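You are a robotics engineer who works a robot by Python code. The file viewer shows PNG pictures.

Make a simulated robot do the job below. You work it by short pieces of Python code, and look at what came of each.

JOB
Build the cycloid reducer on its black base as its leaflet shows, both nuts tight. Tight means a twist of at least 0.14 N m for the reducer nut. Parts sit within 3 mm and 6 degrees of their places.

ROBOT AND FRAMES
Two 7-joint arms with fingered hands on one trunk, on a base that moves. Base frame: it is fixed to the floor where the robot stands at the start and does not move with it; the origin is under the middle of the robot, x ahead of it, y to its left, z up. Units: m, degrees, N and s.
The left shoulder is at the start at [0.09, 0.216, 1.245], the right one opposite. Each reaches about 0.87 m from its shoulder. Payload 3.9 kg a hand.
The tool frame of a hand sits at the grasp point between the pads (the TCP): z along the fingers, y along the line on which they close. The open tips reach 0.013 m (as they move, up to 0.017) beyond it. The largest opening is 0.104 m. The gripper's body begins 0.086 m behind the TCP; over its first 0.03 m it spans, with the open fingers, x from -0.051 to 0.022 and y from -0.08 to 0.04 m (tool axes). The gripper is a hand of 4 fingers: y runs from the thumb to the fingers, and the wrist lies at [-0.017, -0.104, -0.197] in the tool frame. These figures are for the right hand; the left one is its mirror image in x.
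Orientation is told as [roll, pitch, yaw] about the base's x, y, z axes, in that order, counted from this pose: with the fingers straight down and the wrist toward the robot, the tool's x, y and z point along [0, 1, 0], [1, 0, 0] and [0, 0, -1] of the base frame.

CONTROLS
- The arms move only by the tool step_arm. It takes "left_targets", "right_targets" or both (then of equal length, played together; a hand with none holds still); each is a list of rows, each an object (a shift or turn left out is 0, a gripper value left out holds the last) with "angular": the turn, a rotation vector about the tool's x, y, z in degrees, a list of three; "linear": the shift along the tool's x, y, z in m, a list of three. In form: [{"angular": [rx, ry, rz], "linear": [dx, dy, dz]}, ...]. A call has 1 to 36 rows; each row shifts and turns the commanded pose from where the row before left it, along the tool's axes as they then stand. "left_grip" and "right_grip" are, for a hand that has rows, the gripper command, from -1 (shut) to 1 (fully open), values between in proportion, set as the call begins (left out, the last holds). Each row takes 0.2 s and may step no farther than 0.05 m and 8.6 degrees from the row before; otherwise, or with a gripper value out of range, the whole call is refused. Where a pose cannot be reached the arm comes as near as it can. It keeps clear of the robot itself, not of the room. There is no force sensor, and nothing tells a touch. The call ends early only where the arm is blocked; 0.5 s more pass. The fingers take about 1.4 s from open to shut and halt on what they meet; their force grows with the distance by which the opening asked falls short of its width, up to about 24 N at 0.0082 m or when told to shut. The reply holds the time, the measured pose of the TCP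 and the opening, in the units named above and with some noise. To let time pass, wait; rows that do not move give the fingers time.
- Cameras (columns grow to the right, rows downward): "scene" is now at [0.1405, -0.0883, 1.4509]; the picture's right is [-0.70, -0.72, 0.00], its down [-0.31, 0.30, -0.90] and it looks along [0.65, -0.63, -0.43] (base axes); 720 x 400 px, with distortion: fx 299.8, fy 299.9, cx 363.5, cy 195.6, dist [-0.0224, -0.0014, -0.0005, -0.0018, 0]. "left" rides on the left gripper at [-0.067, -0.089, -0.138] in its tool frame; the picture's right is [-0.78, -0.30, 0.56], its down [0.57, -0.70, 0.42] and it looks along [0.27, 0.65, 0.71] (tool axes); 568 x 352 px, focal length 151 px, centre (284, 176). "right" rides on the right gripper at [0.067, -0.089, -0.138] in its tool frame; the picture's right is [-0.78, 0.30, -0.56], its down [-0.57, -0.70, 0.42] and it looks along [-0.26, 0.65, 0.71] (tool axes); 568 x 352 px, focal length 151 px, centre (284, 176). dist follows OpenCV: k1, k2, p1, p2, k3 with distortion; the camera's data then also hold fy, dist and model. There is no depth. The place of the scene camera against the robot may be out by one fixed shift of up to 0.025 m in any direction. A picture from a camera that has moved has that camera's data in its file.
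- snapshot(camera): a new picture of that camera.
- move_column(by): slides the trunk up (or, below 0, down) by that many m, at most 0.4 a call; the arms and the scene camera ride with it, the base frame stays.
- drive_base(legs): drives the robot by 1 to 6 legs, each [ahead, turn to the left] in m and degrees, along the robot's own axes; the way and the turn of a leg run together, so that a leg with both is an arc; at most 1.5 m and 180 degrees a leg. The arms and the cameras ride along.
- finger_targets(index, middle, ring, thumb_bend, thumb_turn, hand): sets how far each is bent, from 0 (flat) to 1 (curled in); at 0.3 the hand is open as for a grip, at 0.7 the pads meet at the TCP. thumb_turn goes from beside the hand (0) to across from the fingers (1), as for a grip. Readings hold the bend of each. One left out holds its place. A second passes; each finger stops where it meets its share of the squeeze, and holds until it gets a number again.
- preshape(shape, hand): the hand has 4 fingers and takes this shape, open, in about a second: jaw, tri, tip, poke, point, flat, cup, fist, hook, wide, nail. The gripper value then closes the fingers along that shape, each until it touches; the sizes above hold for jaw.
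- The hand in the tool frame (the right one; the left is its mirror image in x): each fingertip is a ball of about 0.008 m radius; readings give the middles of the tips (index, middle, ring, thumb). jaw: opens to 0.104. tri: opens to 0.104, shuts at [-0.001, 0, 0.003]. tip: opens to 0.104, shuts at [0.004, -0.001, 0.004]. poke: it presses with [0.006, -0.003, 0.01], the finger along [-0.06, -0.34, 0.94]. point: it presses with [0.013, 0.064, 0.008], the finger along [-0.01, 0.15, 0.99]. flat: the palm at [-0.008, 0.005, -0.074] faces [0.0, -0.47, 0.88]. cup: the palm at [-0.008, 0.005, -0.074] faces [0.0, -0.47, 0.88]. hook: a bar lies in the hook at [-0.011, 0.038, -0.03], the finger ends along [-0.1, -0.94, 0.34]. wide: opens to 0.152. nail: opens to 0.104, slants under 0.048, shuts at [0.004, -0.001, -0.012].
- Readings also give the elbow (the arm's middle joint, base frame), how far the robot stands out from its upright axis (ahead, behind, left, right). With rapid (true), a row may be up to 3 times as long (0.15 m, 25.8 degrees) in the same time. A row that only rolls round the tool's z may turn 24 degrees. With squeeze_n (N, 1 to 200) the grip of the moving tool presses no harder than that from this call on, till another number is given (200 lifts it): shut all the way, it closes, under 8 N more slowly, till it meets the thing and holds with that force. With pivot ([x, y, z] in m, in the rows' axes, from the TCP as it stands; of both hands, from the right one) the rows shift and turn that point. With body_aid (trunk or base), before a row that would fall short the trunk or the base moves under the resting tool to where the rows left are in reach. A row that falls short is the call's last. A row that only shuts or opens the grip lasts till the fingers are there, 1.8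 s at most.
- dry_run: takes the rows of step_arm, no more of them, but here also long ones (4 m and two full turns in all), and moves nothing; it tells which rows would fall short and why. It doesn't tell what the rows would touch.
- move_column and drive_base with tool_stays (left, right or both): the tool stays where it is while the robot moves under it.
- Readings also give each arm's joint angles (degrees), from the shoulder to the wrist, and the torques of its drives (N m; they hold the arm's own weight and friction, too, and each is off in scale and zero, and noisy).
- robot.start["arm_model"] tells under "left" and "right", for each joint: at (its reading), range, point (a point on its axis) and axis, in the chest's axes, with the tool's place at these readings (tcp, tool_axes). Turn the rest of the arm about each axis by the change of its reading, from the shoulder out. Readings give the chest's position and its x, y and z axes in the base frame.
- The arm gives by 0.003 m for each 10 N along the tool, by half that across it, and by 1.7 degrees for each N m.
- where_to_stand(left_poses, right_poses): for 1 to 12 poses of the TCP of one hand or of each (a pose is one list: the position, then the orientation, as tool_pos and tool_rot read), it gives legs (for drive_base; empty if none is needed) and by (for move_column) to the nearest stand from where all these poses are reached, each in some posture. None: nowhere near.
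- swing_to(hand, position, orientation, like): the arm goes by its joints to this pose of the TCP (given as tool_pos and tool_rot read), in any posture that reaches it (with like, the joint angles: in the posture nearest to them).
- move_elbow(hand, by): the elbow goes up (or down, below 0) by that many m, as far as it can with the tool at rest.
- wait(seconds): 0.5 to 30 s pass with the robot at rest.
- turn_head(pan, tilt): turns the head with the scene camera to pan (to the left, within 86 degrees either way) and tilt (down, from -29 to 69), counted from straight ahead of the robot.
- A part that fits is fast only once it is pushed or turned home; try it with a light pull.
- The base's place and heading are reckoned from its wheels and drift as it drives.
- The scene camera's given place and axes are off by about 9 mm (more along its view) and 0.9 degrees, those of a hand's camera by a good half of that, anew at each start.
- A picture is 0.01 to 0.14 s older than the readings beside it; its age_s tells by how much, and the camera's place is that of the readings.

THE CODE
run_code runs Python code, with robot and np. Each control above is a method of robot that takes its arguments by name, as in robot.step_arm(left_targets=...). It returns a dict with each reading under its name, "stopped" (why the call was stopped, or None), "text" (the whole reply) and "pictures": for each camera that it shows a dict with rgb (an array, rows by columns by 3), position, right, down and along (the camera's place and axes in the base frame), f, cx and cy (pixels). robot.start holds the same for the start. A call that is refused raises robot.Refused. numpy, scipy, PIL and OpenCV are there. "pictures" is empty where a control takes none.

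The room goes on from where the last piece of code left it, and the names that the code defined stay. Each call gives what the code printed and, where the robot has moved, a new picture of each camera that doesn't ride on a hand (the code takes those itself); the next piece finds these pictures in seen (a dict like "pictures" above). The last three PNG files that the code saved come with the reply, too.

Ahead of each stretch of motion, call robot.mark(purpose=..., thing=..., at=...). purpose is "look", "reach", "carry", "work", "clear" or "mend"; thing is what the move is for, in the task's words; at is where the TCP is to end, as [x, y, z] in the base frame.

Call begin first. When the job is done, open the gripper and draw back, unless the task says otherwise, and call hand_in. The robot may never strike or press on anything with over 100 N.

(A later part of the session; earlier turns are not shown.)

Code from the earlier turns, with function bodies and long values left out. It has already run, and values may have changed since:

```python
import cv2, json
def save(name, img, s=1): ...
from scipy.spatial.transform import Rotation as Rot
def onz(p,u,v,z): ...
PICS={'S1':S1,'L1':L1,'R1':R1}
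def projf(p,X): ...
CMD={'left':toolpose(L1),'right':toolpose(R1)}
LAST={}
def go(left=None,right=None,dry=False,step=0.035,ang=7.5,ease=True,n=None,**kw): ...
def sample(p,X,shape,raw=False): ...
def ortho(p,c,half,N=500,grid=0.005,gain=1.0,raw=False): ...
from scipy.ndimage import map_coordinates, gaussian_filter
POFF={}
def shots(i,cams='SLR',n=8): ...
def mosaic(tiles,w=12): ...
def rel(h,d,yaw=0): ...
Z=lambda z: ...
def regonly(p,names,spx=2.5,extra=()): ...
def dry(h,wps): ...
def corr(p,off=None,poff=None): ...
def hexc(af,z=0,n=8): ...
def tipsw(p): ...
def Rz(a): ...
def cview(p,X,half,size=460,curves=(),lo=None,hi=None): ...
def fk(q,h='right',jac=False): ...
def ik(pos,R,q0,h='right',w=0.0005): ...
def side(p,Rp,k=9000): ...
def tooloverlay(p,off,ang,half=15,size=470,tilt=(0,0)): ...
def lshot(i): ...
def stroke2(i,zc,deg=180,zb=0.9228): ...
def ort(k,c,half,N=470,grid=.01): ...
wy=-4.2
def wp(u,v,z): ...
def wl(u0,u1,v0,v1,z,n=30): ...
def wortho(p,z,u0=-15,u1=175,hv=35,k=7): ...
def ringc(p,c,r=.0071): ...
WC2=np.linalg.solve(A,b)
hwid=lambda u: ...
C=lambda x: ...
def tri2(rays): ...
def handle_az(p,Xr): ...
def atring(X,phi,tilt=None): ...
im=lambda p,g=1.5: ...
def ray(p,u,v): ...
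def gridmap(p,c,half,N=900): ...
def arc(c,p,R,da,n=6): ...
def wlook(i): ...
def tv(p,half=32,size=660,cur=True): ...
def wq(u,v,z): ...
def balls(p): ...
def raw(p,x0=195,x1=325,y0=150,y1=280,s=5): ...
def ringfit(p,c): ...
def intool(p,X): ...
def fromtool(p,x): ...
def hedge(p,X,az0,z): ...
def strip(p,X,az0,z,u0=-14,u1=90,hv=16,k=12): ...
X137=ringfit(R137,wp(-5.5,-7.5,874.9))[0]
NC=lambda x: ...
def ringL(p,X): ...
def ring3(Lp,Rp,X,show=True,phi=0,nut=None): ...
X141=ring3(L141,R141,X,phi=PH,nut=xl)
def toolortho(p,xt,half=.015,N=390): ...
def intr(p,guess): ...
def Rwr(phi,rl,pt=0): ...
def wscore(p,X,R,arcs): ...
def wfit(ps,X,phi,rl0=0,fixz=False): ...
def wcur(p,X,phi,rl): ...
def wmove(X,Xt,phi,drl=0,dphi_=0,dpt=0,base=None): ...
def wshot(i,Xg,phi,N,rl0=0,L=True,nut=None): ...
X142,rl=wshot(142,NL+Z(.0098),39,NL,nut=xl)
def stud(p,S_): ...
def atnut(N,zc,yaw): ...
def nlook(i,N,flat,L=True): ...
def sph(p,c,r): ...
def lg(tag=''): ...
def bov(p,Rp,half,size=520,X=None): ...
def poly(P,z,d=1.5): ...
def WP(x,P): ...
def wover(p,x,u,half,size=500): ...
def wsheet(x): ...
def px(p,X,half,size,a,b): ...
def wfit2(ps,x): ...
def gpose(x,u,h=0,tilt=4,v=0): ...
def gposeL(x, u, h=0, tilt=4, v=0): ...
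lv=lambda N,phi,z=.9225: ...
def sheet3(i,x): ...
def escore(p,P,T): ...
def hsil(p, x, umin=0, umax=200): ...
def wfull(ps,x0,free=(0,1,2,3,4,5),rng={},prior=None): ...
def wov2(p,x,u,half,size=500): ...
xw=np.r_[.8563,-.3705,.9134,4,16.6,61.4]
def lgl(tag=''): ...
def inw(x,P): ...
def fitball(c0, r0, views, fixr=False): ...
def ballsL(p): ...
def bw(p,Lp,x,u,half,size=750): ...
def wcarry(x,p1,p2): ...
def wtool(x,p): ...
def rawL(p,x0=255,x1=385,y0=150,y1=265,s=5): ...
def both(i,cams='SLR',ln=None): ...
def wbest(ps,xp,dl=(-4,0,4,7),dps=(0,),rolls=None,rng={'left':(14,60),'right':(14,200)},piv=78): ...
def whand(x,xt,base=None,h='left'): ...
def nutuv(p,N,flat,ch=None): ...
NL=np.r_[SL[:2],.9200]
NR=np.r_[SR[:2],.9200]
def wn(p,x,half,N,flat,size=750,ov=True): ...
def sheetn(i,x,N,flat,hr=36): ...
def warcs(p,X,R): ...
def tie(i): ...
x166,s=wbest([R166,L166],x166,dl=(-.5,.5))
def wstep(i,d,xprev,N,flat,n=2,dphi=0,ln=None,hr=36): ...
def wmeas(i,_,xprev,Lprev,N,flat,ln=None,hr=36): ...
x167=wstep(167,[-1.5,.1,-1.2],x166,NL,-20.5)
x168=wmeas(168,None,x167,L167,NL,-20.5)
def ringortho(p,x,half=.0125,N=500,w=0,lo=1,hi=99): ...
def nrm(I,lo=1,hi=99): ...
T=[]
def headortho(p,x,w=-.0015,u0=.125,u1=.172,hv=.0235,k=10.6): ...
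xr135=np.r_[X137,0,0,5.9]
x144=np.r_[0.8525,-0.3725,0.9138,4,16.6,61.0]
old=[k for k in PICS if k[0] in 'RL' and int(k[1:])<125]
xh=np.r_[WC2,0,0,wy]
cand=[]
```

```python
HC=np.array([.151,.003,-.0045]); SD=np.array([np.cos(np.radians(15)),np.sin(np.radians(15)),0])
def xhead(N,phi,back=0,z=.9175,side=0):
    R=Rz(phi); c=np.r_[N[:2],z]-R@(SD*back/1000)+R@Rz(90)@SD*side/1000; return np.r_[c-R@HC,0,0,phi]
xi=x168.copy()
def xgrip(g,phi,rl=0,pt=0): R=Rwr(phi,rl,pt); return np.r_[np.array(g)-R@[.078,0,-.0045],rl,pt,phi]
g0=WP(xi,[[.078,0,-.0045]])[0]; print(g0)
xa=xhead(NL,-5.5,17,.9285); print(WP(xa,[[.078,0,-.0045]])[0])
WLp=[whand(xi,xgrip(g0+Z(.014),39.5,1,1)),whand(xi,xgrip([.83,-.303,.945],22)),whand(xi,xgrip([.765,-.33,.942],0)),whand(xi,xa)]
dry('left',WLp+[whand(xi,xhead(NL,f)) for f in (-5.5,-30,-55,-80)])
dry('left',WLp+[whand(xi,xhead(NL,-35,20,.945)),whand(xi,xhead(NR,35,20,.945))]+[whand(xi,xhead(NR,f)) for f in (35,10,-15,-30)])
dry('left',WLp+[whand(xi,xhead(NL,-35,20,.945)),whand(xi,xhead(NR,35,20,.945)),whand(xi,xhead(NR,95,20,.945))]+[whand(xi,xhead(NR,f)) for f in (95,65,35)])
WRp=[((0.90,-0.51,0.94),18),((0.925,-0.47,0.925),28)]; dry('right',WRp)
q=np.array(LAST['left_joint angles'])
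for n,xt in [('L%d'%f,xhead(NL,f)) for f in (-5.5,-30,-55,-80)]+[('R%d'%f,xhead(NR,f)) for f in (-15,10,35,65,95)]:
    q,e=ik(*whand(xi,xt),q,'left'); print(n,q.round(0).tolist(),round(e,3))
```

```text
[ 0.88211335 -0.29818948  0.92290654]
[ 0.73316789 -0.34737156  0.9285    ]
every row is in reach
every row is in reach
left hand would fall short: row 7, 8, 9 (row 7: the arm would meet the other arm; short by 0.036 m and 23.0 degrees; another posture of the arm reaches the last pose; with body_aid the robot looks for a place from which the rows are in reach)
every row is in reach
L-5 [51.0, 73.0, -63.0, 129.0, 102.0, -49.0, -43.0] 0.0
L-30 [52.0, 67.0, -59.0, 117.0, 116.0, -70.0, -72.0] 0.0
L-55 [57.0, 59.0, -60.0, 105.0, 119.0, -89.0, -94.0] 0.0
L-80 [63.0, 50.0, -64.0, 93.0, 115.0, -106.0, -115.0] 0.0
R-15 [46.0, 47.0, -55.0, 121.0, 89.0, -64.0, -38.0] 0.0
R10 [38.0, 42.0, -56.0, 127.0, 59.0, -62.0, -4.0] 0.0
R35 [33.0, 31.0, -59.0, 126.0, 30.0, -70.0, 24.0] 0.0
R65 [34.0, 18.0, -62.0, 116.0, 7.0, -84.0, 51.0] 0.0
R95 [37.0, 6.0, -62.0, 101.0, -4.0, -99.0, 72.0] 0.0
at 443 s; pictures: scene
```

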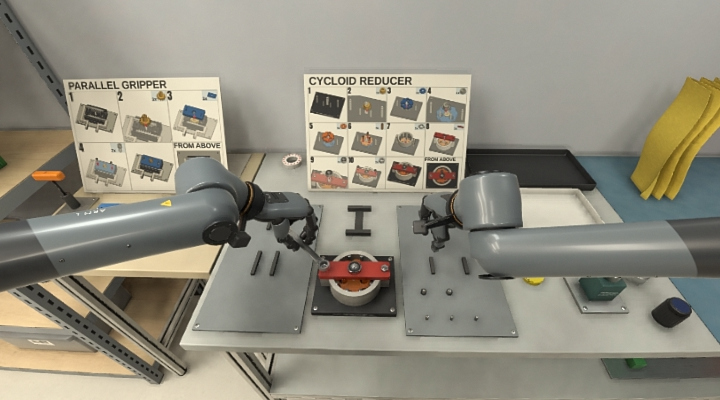

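```python
robot.mark(purpose='carry',thing='wrench',at=list(map(float,WLp[-1][0])))
go(left=WLp,right=WRp,step=0.015,ang=4,quiet=True); lgl('front')
shots(169,'SLR',8)
LR=['bsFL','bsFR','mLFR','mRFL','mRFR','mLFL']; RR=['bsBR','bsFR','bsBL','mLBR','mRFL','bsFL']
save('a.png',np.vstack([im(L169,1.4),im(R169,1.4)]),2)
```

```text
front t 446.8 err [ 0.8 -1.9  0.7] w 0.0124 tips [[-7.7, 12.7, 6.0], [10.3, 11.0, 3.9], [-1.3, -13.2, 3.5]] bend [0.65, 0.67, 0.95, 0.68, 1.0] tq [10.42, 5.81, 9.03, 2.67, -0.2, 0.95, -0.02] q [54.4, 75.1, -67.0, 133.2, 101.4, -45.7, -40.1]
left cam-derived [ 0.7319 -0.3473  0.9395] [   0.86   -3.27 -100.29] minus cmd mm [-1.33  0.17  1.5 ] [ 0.21 -0.07 -0.01]
right cam-derived [ 0.9256 -0.4709  0.9248] [3.000e-02 1.000e-02 2.764e+01] minus cmd mm [ 0.61 -0.89 -0.16] [ 0.02  0.03 -0.36]
at 447 s; pictures: scene, a.png
```

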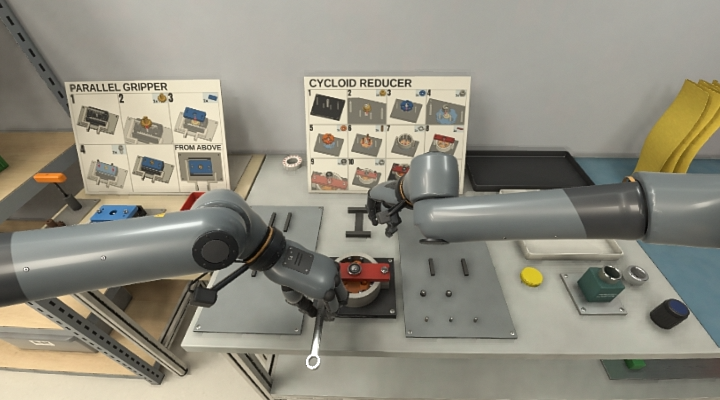

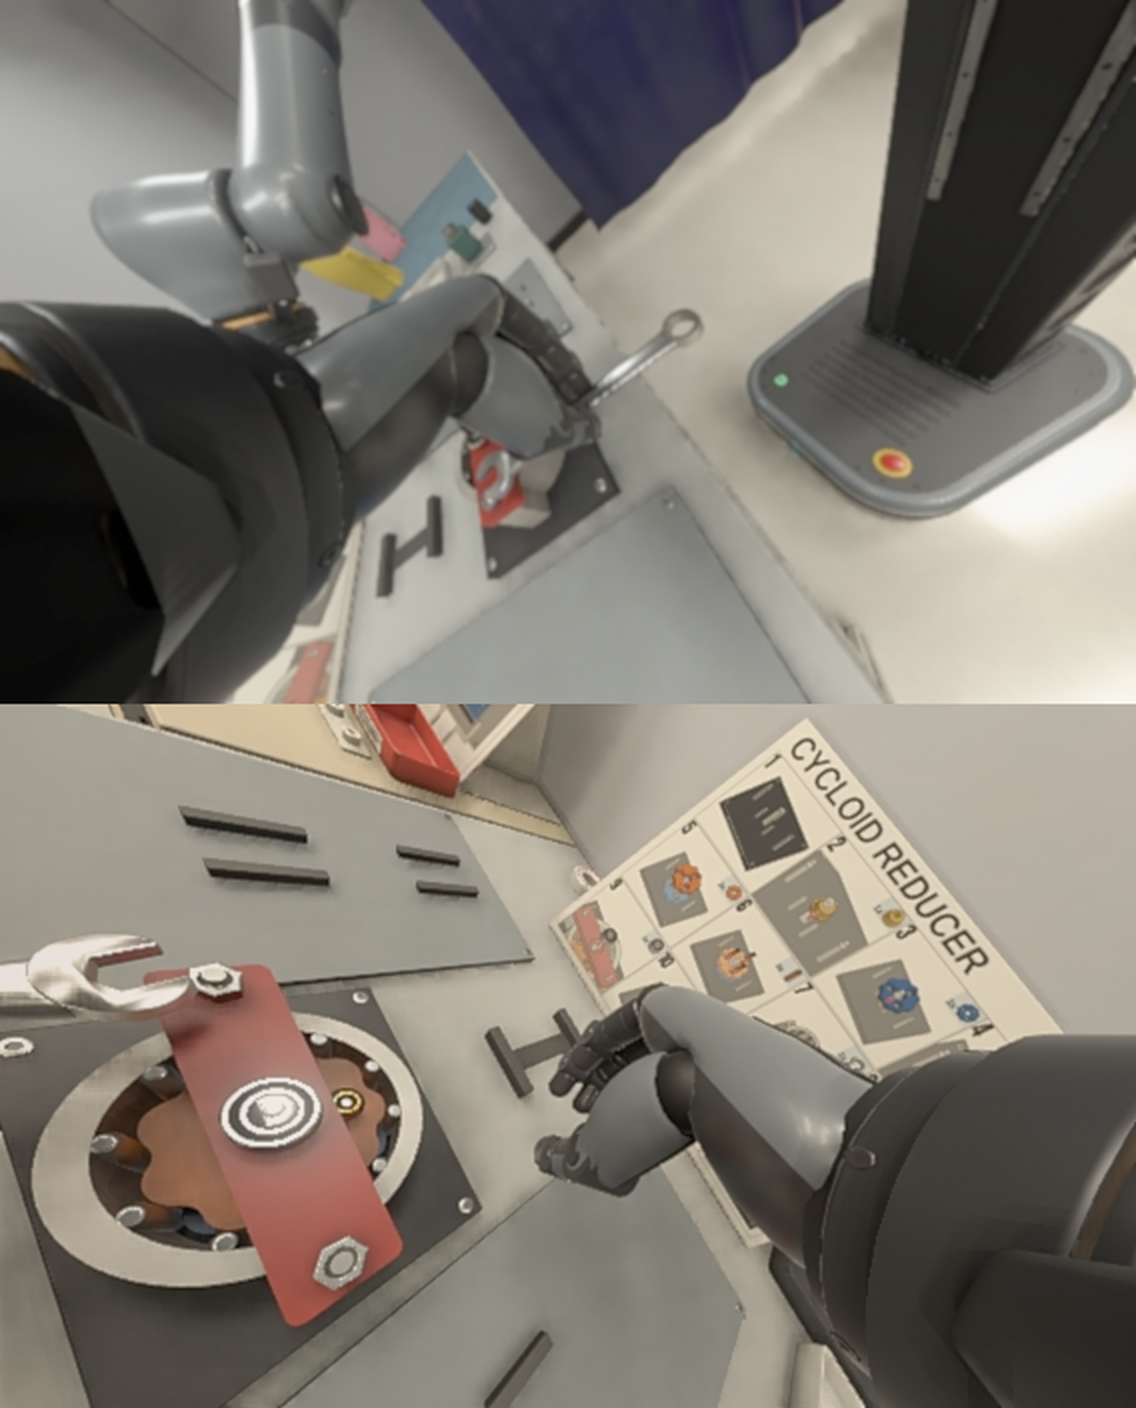

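```python
regonly(L169,['bsFL','bsBL','mLFR']); regonly(R169,['bsBR','bsBL','bsFL','mLBR','mRBL'])
print('scene cam',corr(S169)['position'],corr(S165)['position'])
X,v,s=nutuv(R169,NL,-20.5); print('left nut in R',v.round(2),round(s)); X,v,s=nutuv(R169,NR,20); print('right nut in R',v.round(2),round(s))
xp=wcarry(x168,L168,L169); print(xp[:3],xp[3:])
x169,s=wbest([L169,S169],xp,dl=(-1,0,1),dps=(-2,-1,0),rng={'left':(14,60),'scene':(14,60)}); print(x169[:3],x169[3:],wtool(x169,L169))
save('a.png',np.vstack([np.hstack([wov2(L169,x169,10,18),wov2(S169,x169,10,18),wov2(L169,x169,150,16)]),np.hstack([wov2(R169,x169,148,48),headortho(R169,x169)[:,:].repeat(1,0) if False else cv2.resize(headortho(R169,x169),(500,500)),cv2.resize(headortho(L169,x169),(500,500))])]))
save('b.png',cview(R169,WP(x169,[[.153,.003,-.004]])[0],62,1240))
```

```text
L169 2 rms 0.39 [0.49 0.49 0.05] []
R169 3 rms 0.63 [-0.55  0.39 -0.08] [('mLBR', [0.3, -1.2])]
scene cam [ 0.49329832 -0.4178895   1.40681733] [ 0.49329635 -0.41788946  1.40091742]
left nut in R [0.02 0.11 0.02] 98
right nut in R [0.24 0.47 1.81] 94
[ 0.65571223 -0.33985206  0.93476825] [ 0.38127478 -0.21628301 -5.75482723]
[ 0.65500436 -0.34135153  0.9308945 ] [-1.50261571 -2.8701834  -5.27335007] [-77.22   8.27   3.43   1.81  -2.27   4.82]
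at 447 s; pictures: a.png, b.png
```

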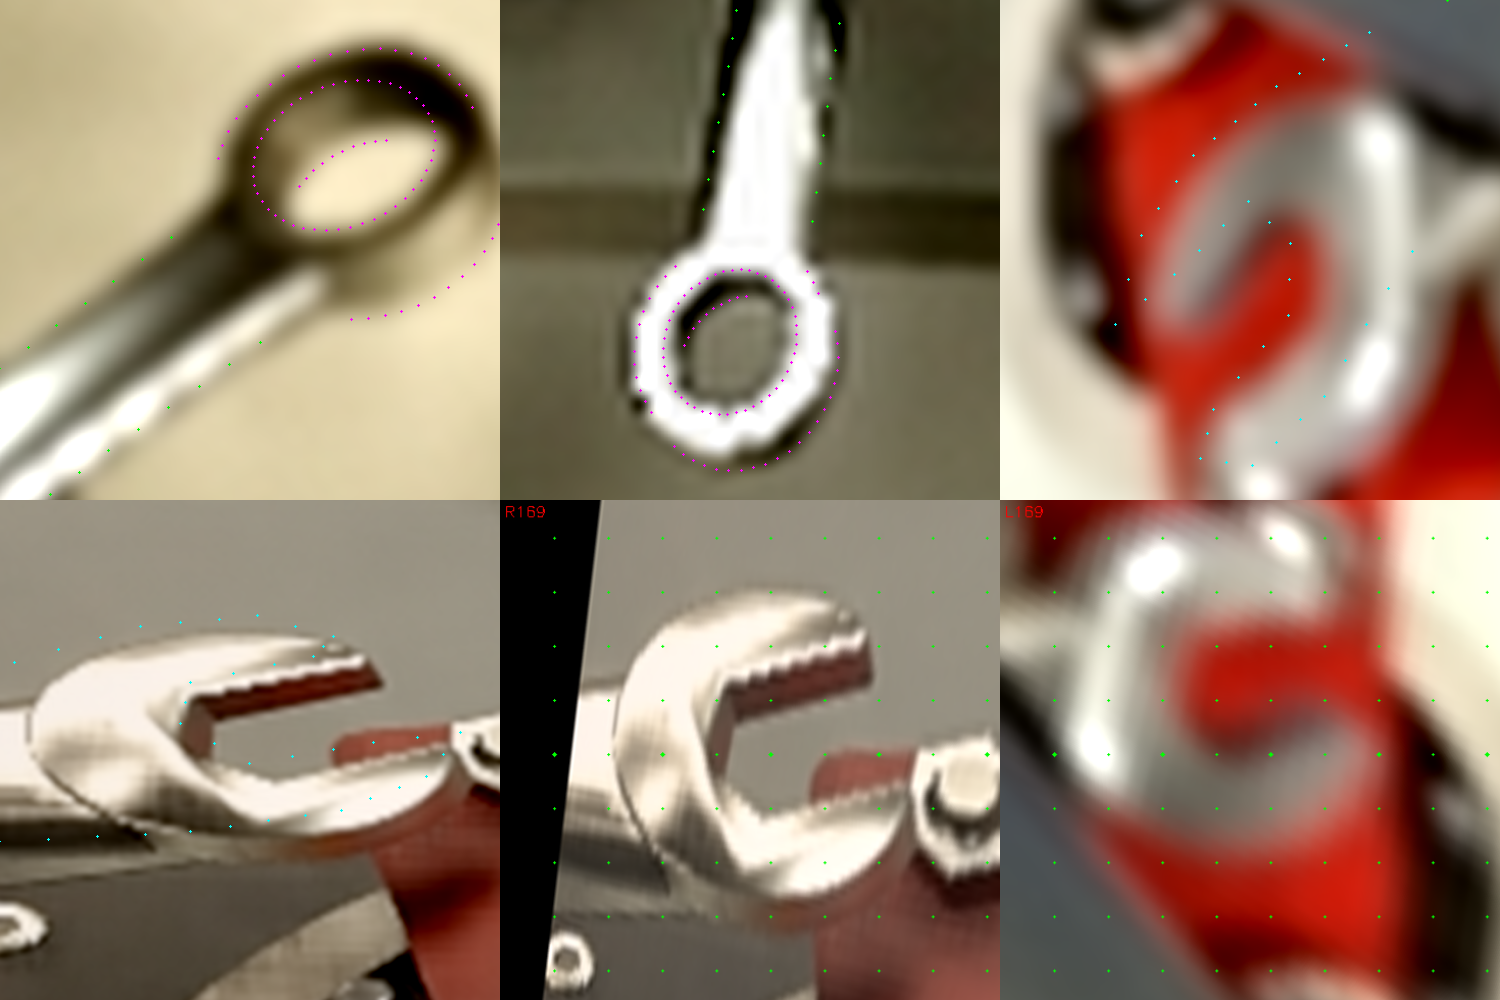

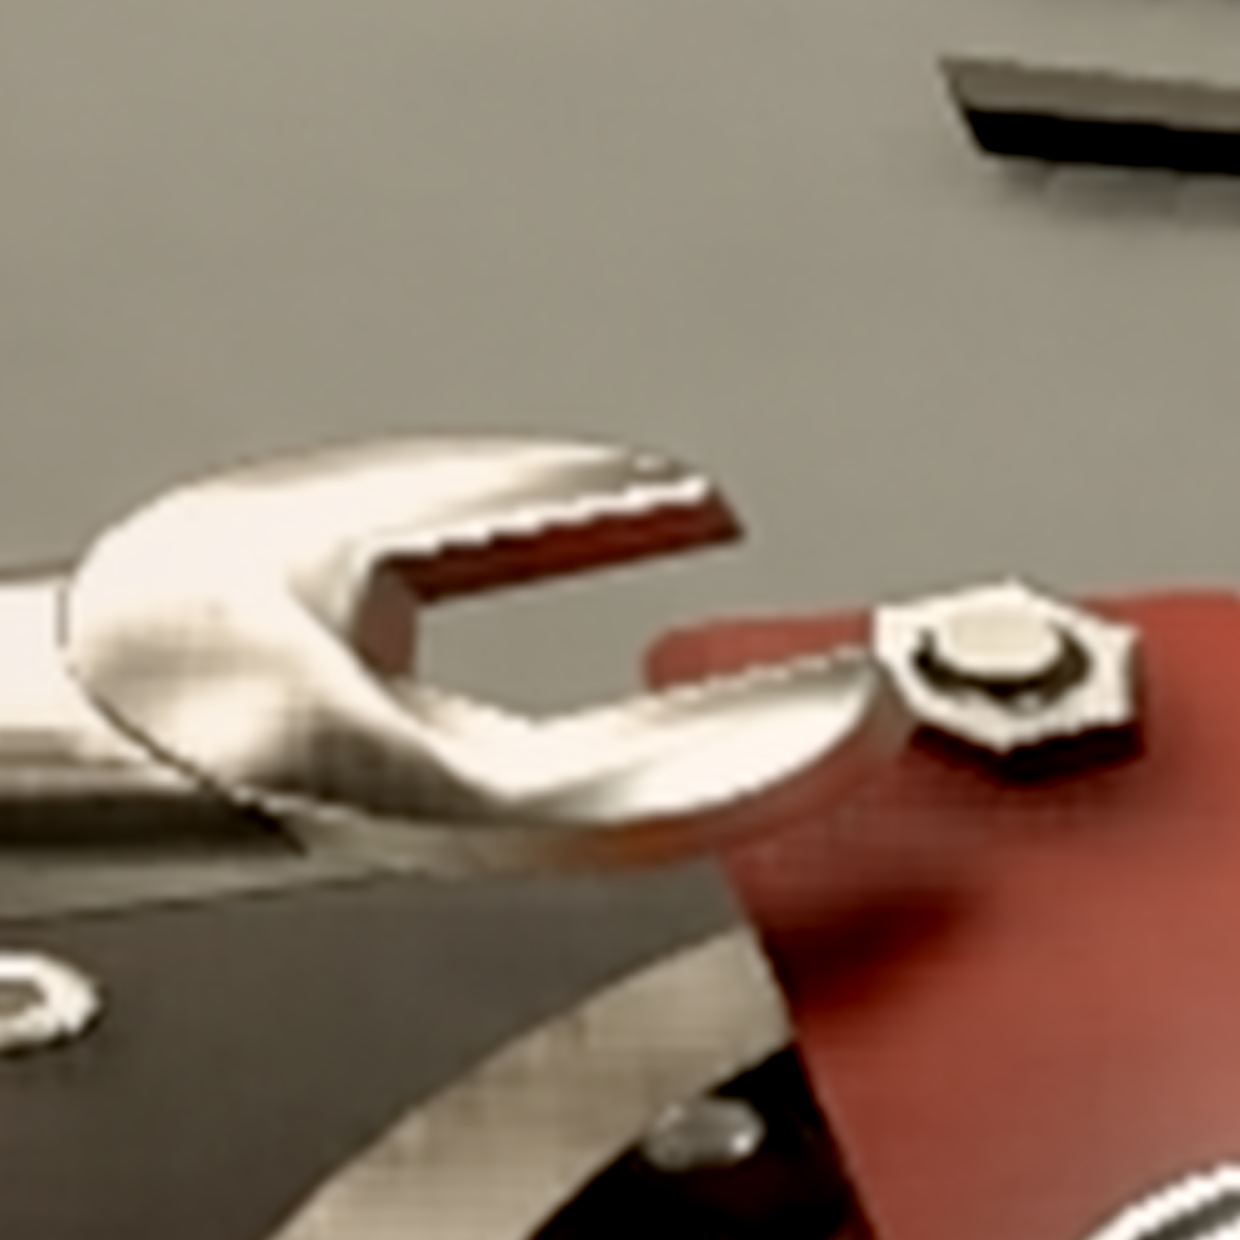

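```python
cb=WP(x169,[[.153,.003,-.004]])[0]
pts={'farT0':(385,560),'farT1':(712,492),'farB0':(420,603),'farB1':(745,537),'apexB':(412,682),'nearT0':(535,722),'nearT1':(872,652),'apexT':(352,640)}
def hz(n,z): return onz(*px(R169,cb,62,1240,*pts[n]),z)
for zt in (.9300,.9325,.9350):
    T0,T1,N0,N1=[hz(n,zt) for n in ('farT0','farT1','nearT0','nearT1')]; d=(T1-T0)/np.linalg.norm(T1-T0); d2=(N1-N0)/np.linalg.norm(N1-N0); n_=np.array([-d[1],d[0],0])
    th=min(np.arange(.003,.008,.0001),key=lambda t:np.linalg.norm(hz('farB1',zt-t)[:2]-T1[:2])+np.linalg.norm(hz('farB0',zt-t)[:2]-T0[:2]))
    print(zt,'az',np.degrees(np.arctan2(d[1],d[0])).round(1),np.degrees(np.arctan2(d2[1],d2[0])).round(1),'width',round((T0-N0)@n_*1000,2),round((T1-N1)@n_*1000,2),'len',round(np.linalg.norm(T1-T0)*1000,1),round(np.linalg.norm(N1-N0)*1000,1),'thick',round(th*1000,1),'tips along',round((T1-N1)@d*1000,1),(((T0+N0)/2+d*.0039)*1000).round(1))
save('a.png',np.vstack([np.hstack([ortho(p,np.array([.806,-.351,z]),.02,480,.005,1.2) for z in (.9290,.9315,.934)]) for p in (R169,L169)]))
```

```text
0.93 az 14.3 8.7 width 12.72 14.14 len 14.1 14.7 thick 4.2 tips along 0.6 [ 805.  -348.5  930. ]
0.9325 az 14.3 8.7 width 12.49 13.87 len 13.9 14.4 thick 4.1 tips along 0.6 [ 805.2 -350.5  932.5]
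0.935 az 14.3 8.7 width 12.25 13.61 len 13.6 14.1 thick 4.1 tips along 0.6 [ 805.5 -352.4  935. ]
at 447 s; pictures: a.png
```

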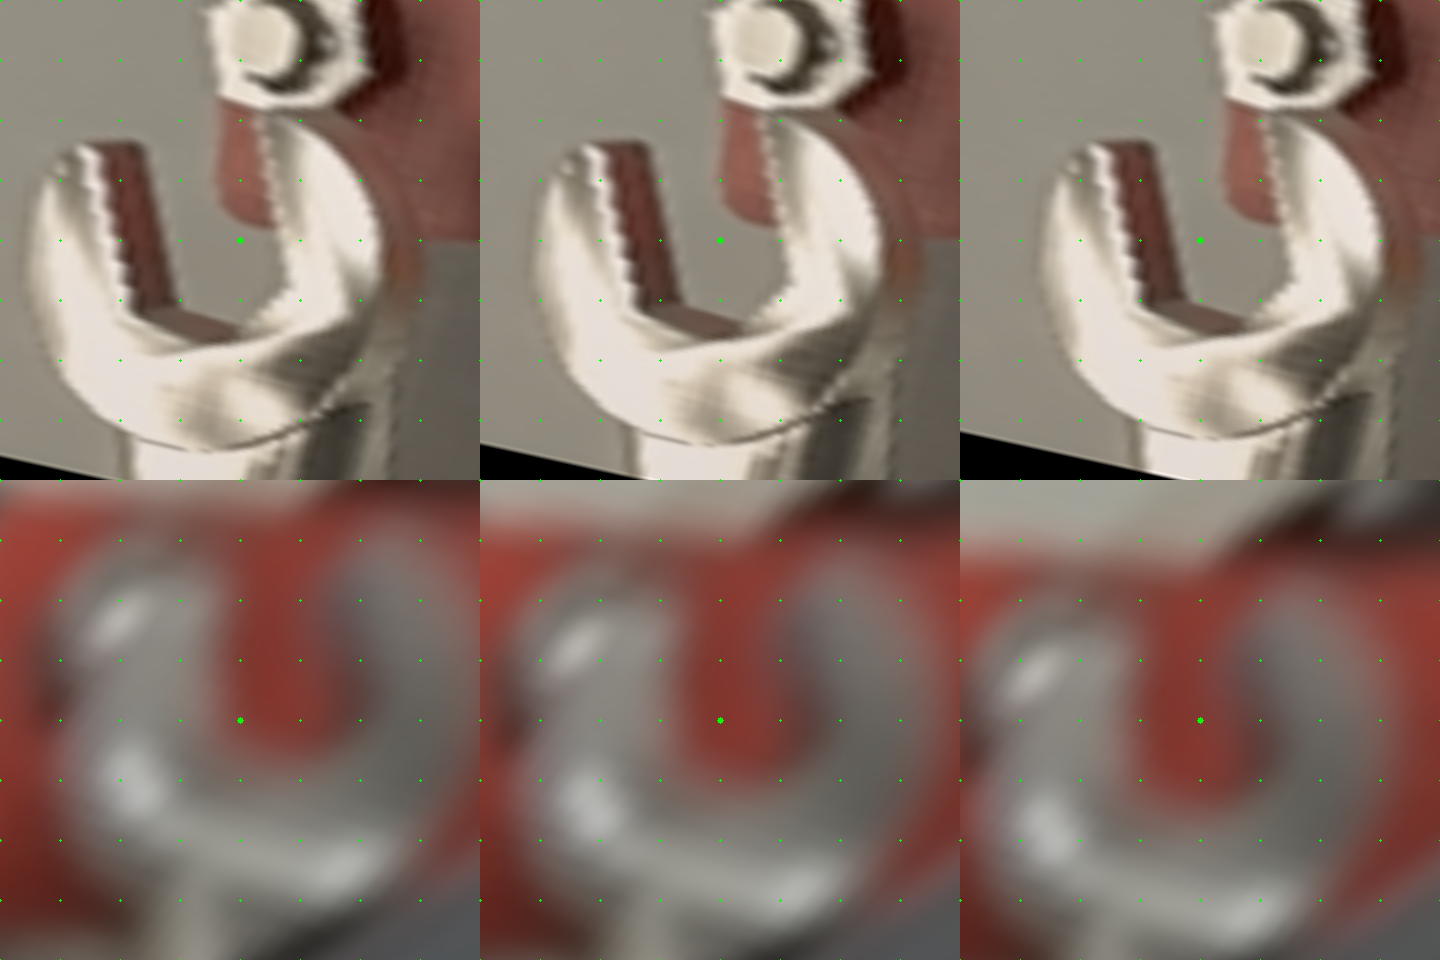

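```python
S170,L170,R170=shots(170,'SLR',10)
regonly(R170,['bsBR','bsBL','bsFL','mLBR','mRBL']); regonly(L170,['bsFL','bsBL','mLFR'])
lgl()
```

```text
left cam-derived [ 0.7319 -0.3473  0.9395] [   0.86   -3.27 -100.29] minus cmd mm [-1.33  0.17  1.5 ] [ 0.21 -0.07 -0.01]
right cam-derived [ 0.9256 -0.4709  0.9248] [3.000e-02 1.000e-02 2.764e+01] minus cmd mm [ 0.61 -0.89 -0.16] [ 0.02  0.03 -0.36]
R170 2 rms 0.35 [-0.55  0.34 -0.4 ] []
L170 2 rms 0.39 [0.49 0.49 0.05] []
 t 446.8 err [ 0.8 -1.9  0.7] w 0.0124 tips [[-7.7, 12.7, 6.0], [10.3, 11.0, 3.9], [-1.3, -13.2, 3.5]] bend [0.65, 0.67, 0.95, 0.68, 1.0] tq [10.42, 5.81, 9.03, 2.67, -0.2, 0.95, -0.02] q [54.4, 75.1, -67.0, 133.2, 101.4, -45.7, -40.1]
at 447 s; pictures: none, as the robot has not moved
```

```python
c=np.array([.812,-.349,.926])
save('a.png',np.vstack([im(R170),im(L170)]),1.6)
Hx=NL+hexc(.013,-20.5,8)
save('b.png',np.hstack([cview(R170,c,45,700,curves=[Hx]),cview(L170,c,45,700,curves=[Hx])]))
save('c.png',np.hstack([headortho(R170,x169),headortho(L170,x169)]))
```

```text
at 447 s; pictures: a.png, b.png, c.png
```

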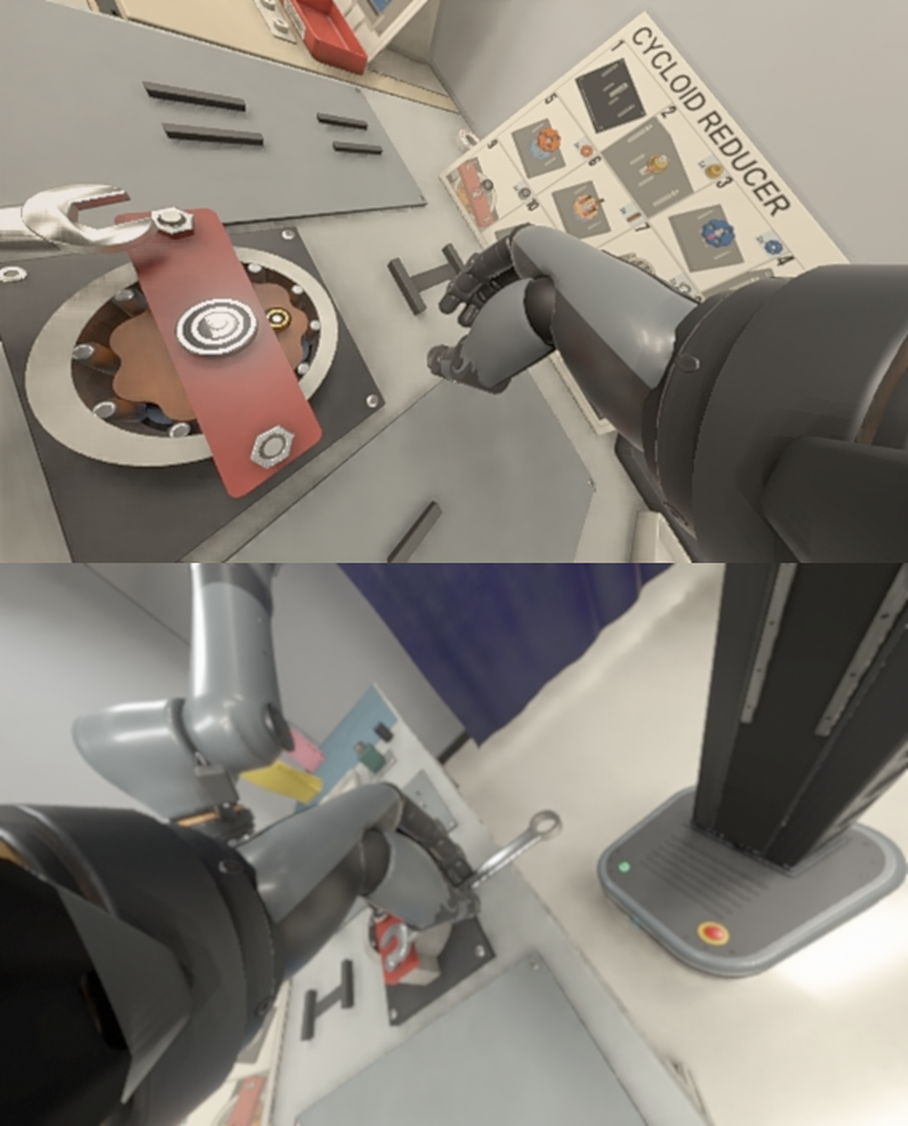

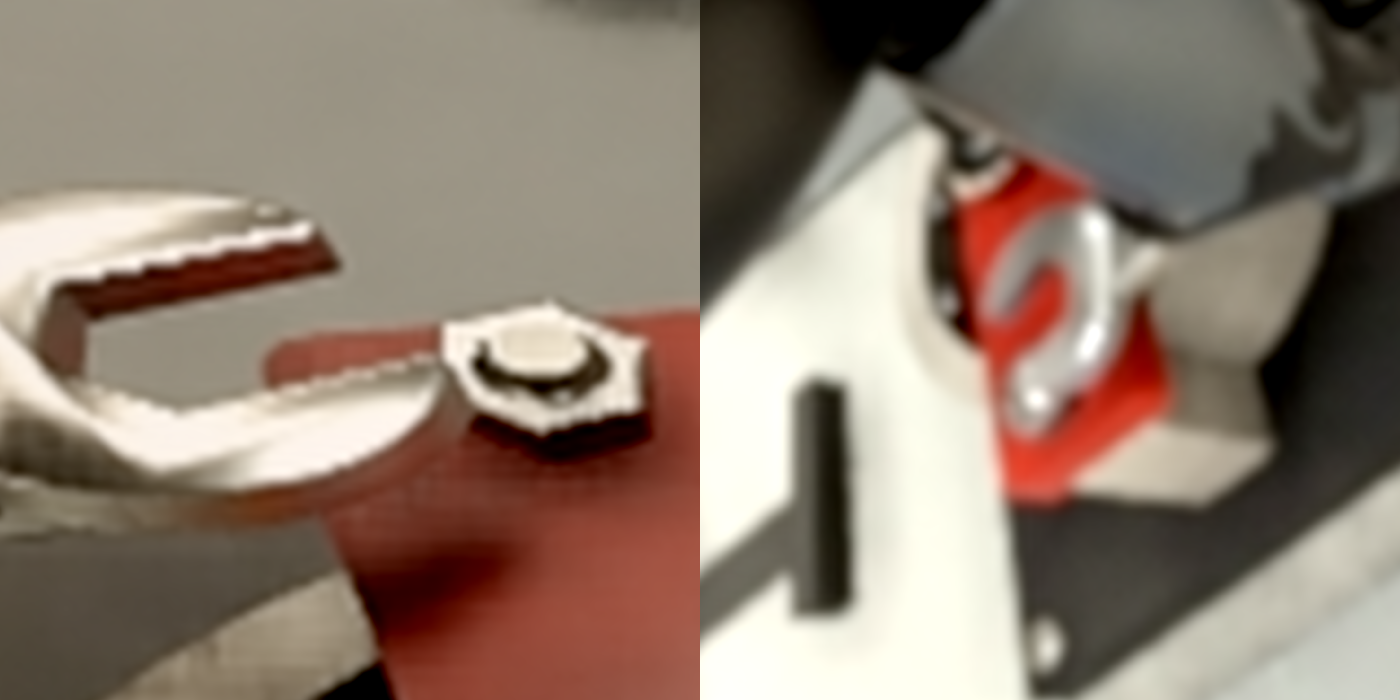

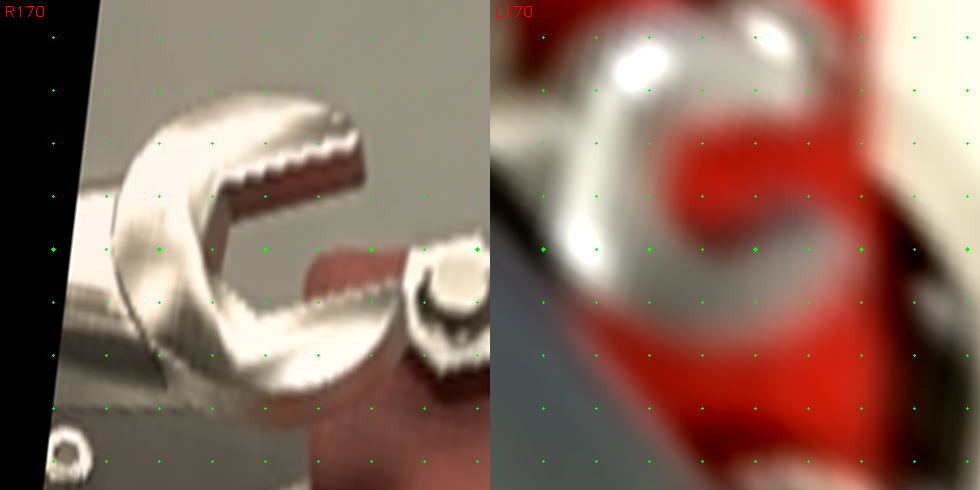

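```python
c=np.array([.818,-.352,.9135])
A=ortho(R170,c,.03,600,gain=1.6); B=ortho(L170,c,.03,600,gain=1.6)
save('a.png',np.hstack([A,B]))
for p in (R170,L170,S170):
    o=corr(p)['position']; d=o-NL; print(p['name'],o.round(4),'dist',np.linalg.norm(d).round(3),'az',np.degrees(np.arctan2(d[1],d[0])).round(1),'el',np.degrees(np.arcsin(d[2]/np.linalg.norm(d))).round(1))
c=np.array([.8187,-.4054,.9135])
save('b.png',np.hstack([ortho(R170,c,.08,700,grid=.01,gain=1.6),ortho(L170,c,.08,700,grid=.01,gain=1.6)]))
save('c.png',cview(S170,[.80,-.35,.92],40,700))
```

```text
R170 [ 0.8158 -0.4544  1.0637] dist 0.179 az -93.8 el 53.6
L170 [ 0.6841 -0.2343  1.0722] dist 0.236 az 140.5 el 40.3
S170 [ 0.4933 -0.4179  1.4068] dist 0.592 az -168.1 el 55.3
at 447 s; pictures: a.png, b.png, c.png
```

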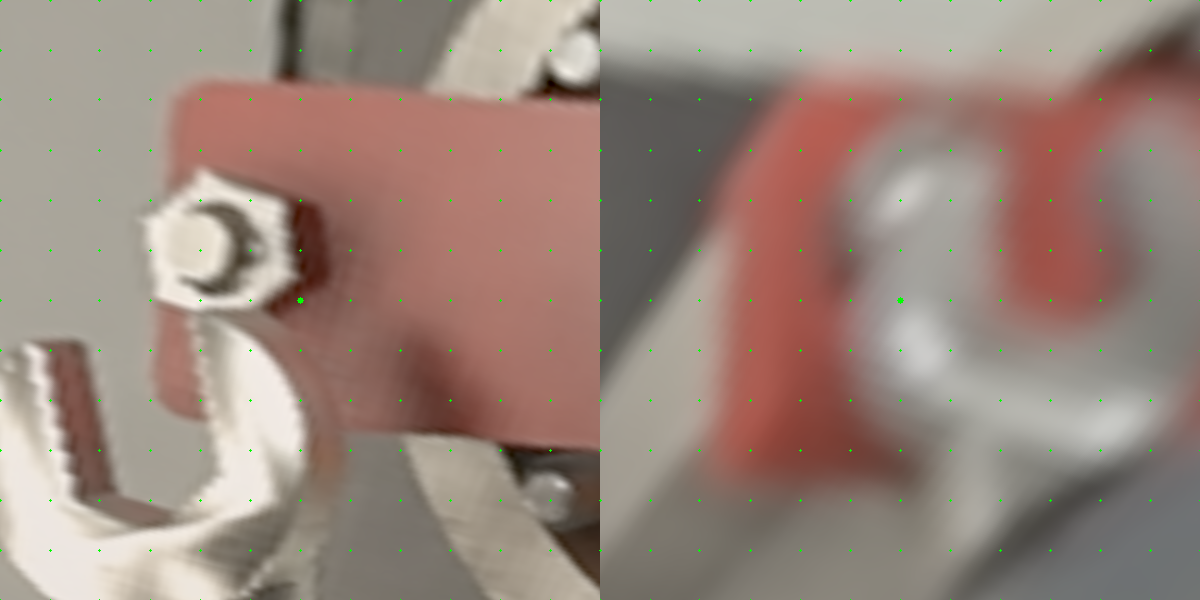

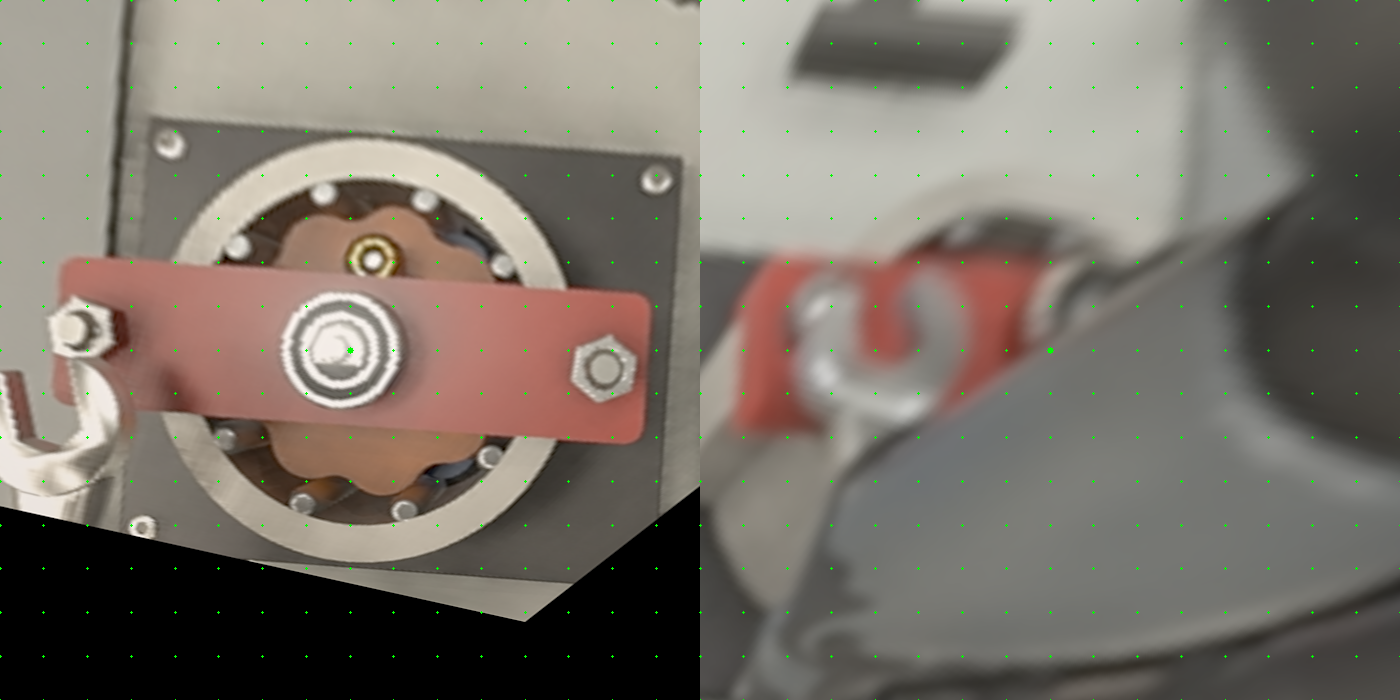

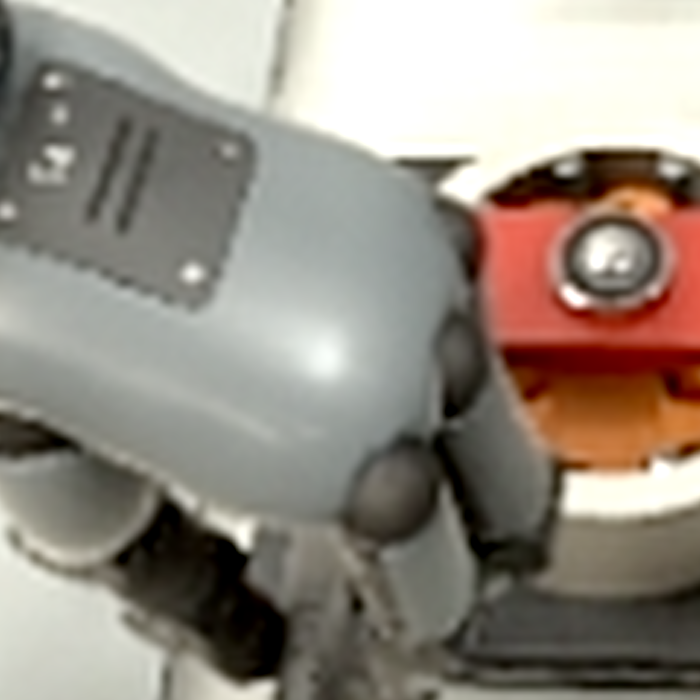

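```python
def prof(p,A,B,n,w=2.0,k=41,m=12):
    # mean colour profile across the line A-B, along world direction n (mm)
    t=np.linspace(-w,w,k); P=np.linspace(A,B,m)[None]+t[:,None,None]*np.array(n)[None,None]/1000
    uv=projf(corr(p),P.reshape(-1,3)); I=np.stack([map_coordinates(p['f32'][...,c],[uv[:,1],uv[:,0]],order=3,mode='nearest') for c in range(3)],-1).reshape(k,m,3).mean(1)
    return t,I
def edgeoff(p,A,B,n,w=1.6,chroma=False):
    t,I=prof(p,A,B,n,w)
    if chroma: I=(I[:,0]-I[:,1])[:,None]
    a,b=I[:4].mean(0),I[-4:].mean(0); f=(I-a)@(b-a)/((b-a)@(b-a)); i=np.argmin(abs(f-.5)+.02*abs(t)); 
    j=slice(max(i-2,0),i+3); k=np.polyfit(t[j],f[j],1); return (.5-k[1])/k[0]
def hl(c,az,s,v,w):
    return np.array(c)+Rz(az)@np.array([s,v,w])/1000
def headedges(p,c,az,T=4.8,hw=6.6,ss=((-2,1),(1,4),(4,7))):
    n=Rz(az)@np.array([0,1.,0]); out=[]
    for nm,v,w in (('farT',hw,0),('farB',hw,-T),('nearT',-hw,0)):
        out.append([v+edgeoff(p,hl(c,az,a,v,w),hl(c,az,b,v,w),n) for a,b in ss])
    return np.array(out)
c=np.array([.8055,-.3515,.9342]); az=11.5
print(headedges(R170,c,az).round(2))
n=Rz(az)@np.array([0,1.,0])
for v,w in ((6.6,0),(-6.6,-4.8)):
    print('L',[round(v+edgeoff(L170,hl(c,az,a,v,w),hl(c,az,b,v,w),n,3.5,True),2) for a,b in ((0,3),(3,6))])
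def hcurves(c,az,T=4.8,hw=6.6):
    return [np.linspace(hl(c,az,-4,v,w),hl(c,az,10,v,w),15) for v,w in ((hw,0),(hw,-T),(-hw,0),(-hw,-T))]
save('b.png',np.hstack([cview(R170,c,30,700,curves=hcurves(c,az)+[NL+hexc(.013,0,8)@Rz(-20.5).T]),cview(L170,c,20,700,curves=hcurves(c,az))]))
save('a.png',ortho(R170,c,.02,800,gain=1.0))
```

```text
[[ 5.75  5.65  5.55]
 [ 5.85  5.9   5.91]
 [-7.12 -6.83 -6.73]]
L [np.float64(6.44), np.float64(5.78)]
L [np.float64(-7.16), np.float64(-7.09)]
at 447 s; pictures: b.png, a.png
```

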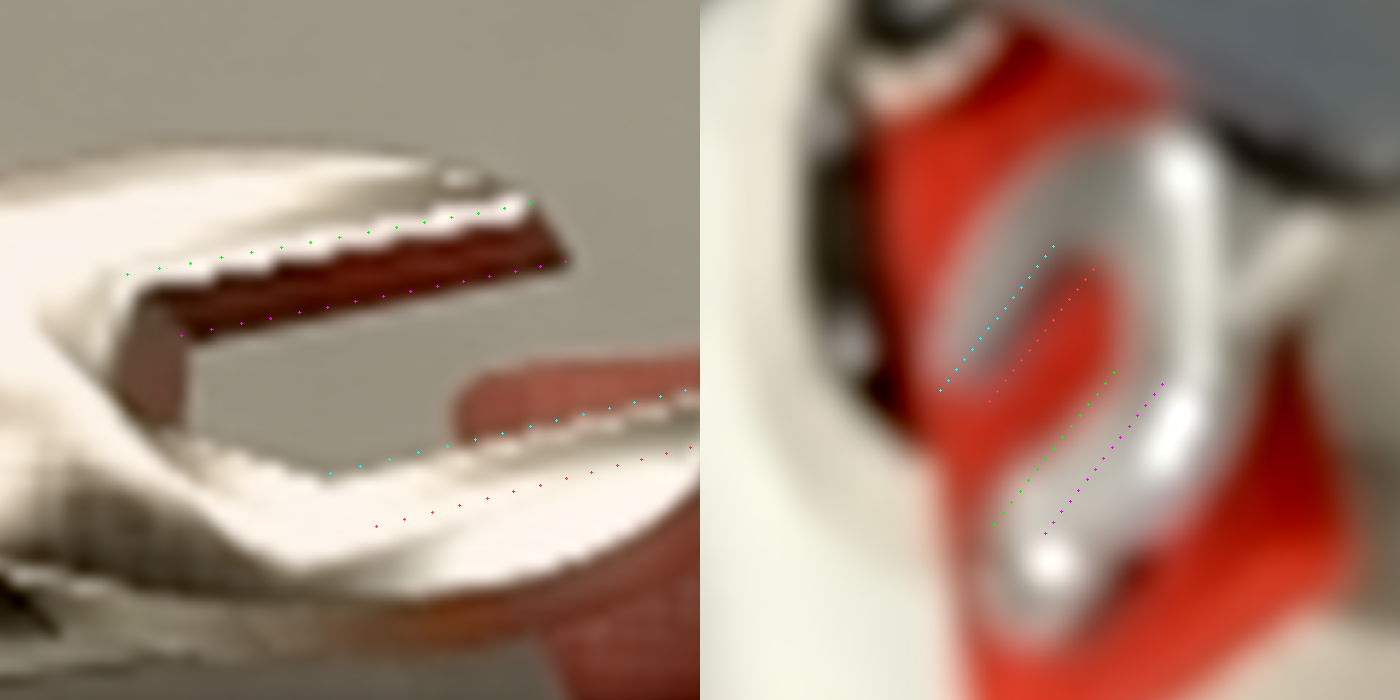

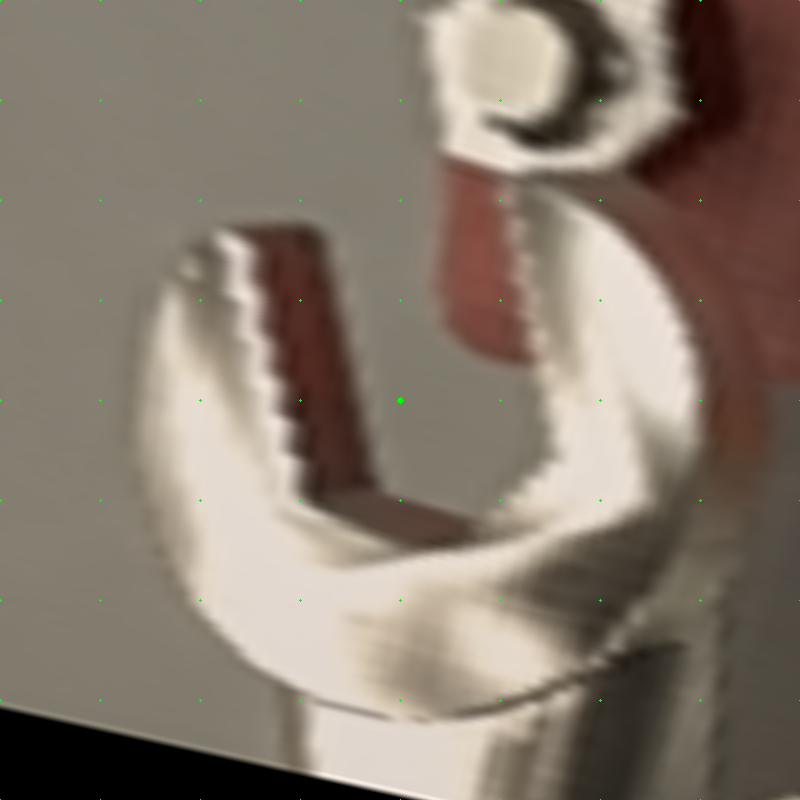

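```python
print(nutuv(R170,NL,-20.5)[1:])
x170=x169.copy(); x170[4]=-2.05
c0=np.array([.8052,-.3520,.9318]); HC=Rwr(x170[5],x170[3],x170[4]).T@(c0-x170[:3]); SDa=12.0-x170[5]; SD=Rz(SDa)@np.array([1.,0,0]); print(HC,SDa)
xt=xhead(NL,9.5-SDa,back=16,z=.9180); print(xt)
tg=whand(x170,xt); print(tg[0],Rot.from_matrix(tg[1]@CMD['left'][1].T).as_rotvec(degrees=True))
robot.mark(purpose='carry',thing='wrench',at=list(map(float,tg[0])))
r=go(left=[tg],n=5); lgl()
L171,R171=shots(171,'LR',10)
POFF['R171']=POFF['R170'].copy(); regonly(L171,['bsFL','bsBL','mLFR'])
print(nutuv(R171,NL,-20.5)[1:])
c=WP(xt,[HC])[0]+Z(.0024); az=9.5
print(headedges(R171,c,az).round(2))
NH=NL+hexc(.013,0,8)@Rz(-20.5).T
save('b.png',np.hstack([cview(R171,c+[.006,0,0],30,700,curves=hcurves(c,az)+[NH]),cview(L171,c+[.006,0,0],20,700,curves=hcurves(c,az)+[NH])]))
save('a.png',ortho(R171,c+[.006,0,0],.02,800,gain=1.0))
```

```text
(array([-0.00923212, -0.16481076,  0.04565094]), np.float64(98.0498046875))
[ 0.15047466  0.00331708 -0.00439461] 17.27335006728733
[ 0.65756505 -0.33415125  0.92239461  0.          0.         -7.77335007]
[ 0.73545934 -0.3436577   0.92672809] [ 1.72574519  1.86606451 -2.4727088 ]
t 448.3 stopped: None
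left pos [0.7351, -0.3439, 0.927] rot [-1.4, -2.1, -102.5] err mm [-0.4 -0.2  0.3] w 0.0124 q [54.8, 72.4, -67.5, 129.5, 103.7, -49.5, -43.2]
 t 448.3 err [-0.4 -0.2  0.3] w 0.0124 tips [[-7.7, 12.7, 6.0], [10.3, 11.0, 3.9], [-1.3, -13.2, 3.5]] bend [0.65, 0.67, 0.95, 0.68, 1.0] tq [10.64, 5.92, 9.68, 3.45, -0.2, 0.63, -0.09] q [54.8, 72.4, -67.5, 129.5, 103.7, -49.5, -43.2]
left cam-derived [ 0.7345 -0.3435  0.9268] [  -1.38   -2.05 -102.53] minus cmd mm [-0.93  0.12  0.06] [0.12 0.01 0.12]
right cam-derived [ 0.9255 -0.4709  0.925 ] [3.000e-02 1.000e-02 2.763e+01] minus cmd mm [ 0.52 -0.92 -0.04] [ 0.02  0.02 -0.37]
L171 2 rms 0.48 [0.76 0.54 0.17] []
(array([-0.25184265, -0.09319217,  0.81841734]), np.float64(106.92984771728516))
[[ 7.05  6.96  6.9 ]
 [ 7.42  6.94  5.78]
 [-6.17 -6.06 -5.95]]
at 448 s; pictures: scene, b.png, a.png
```

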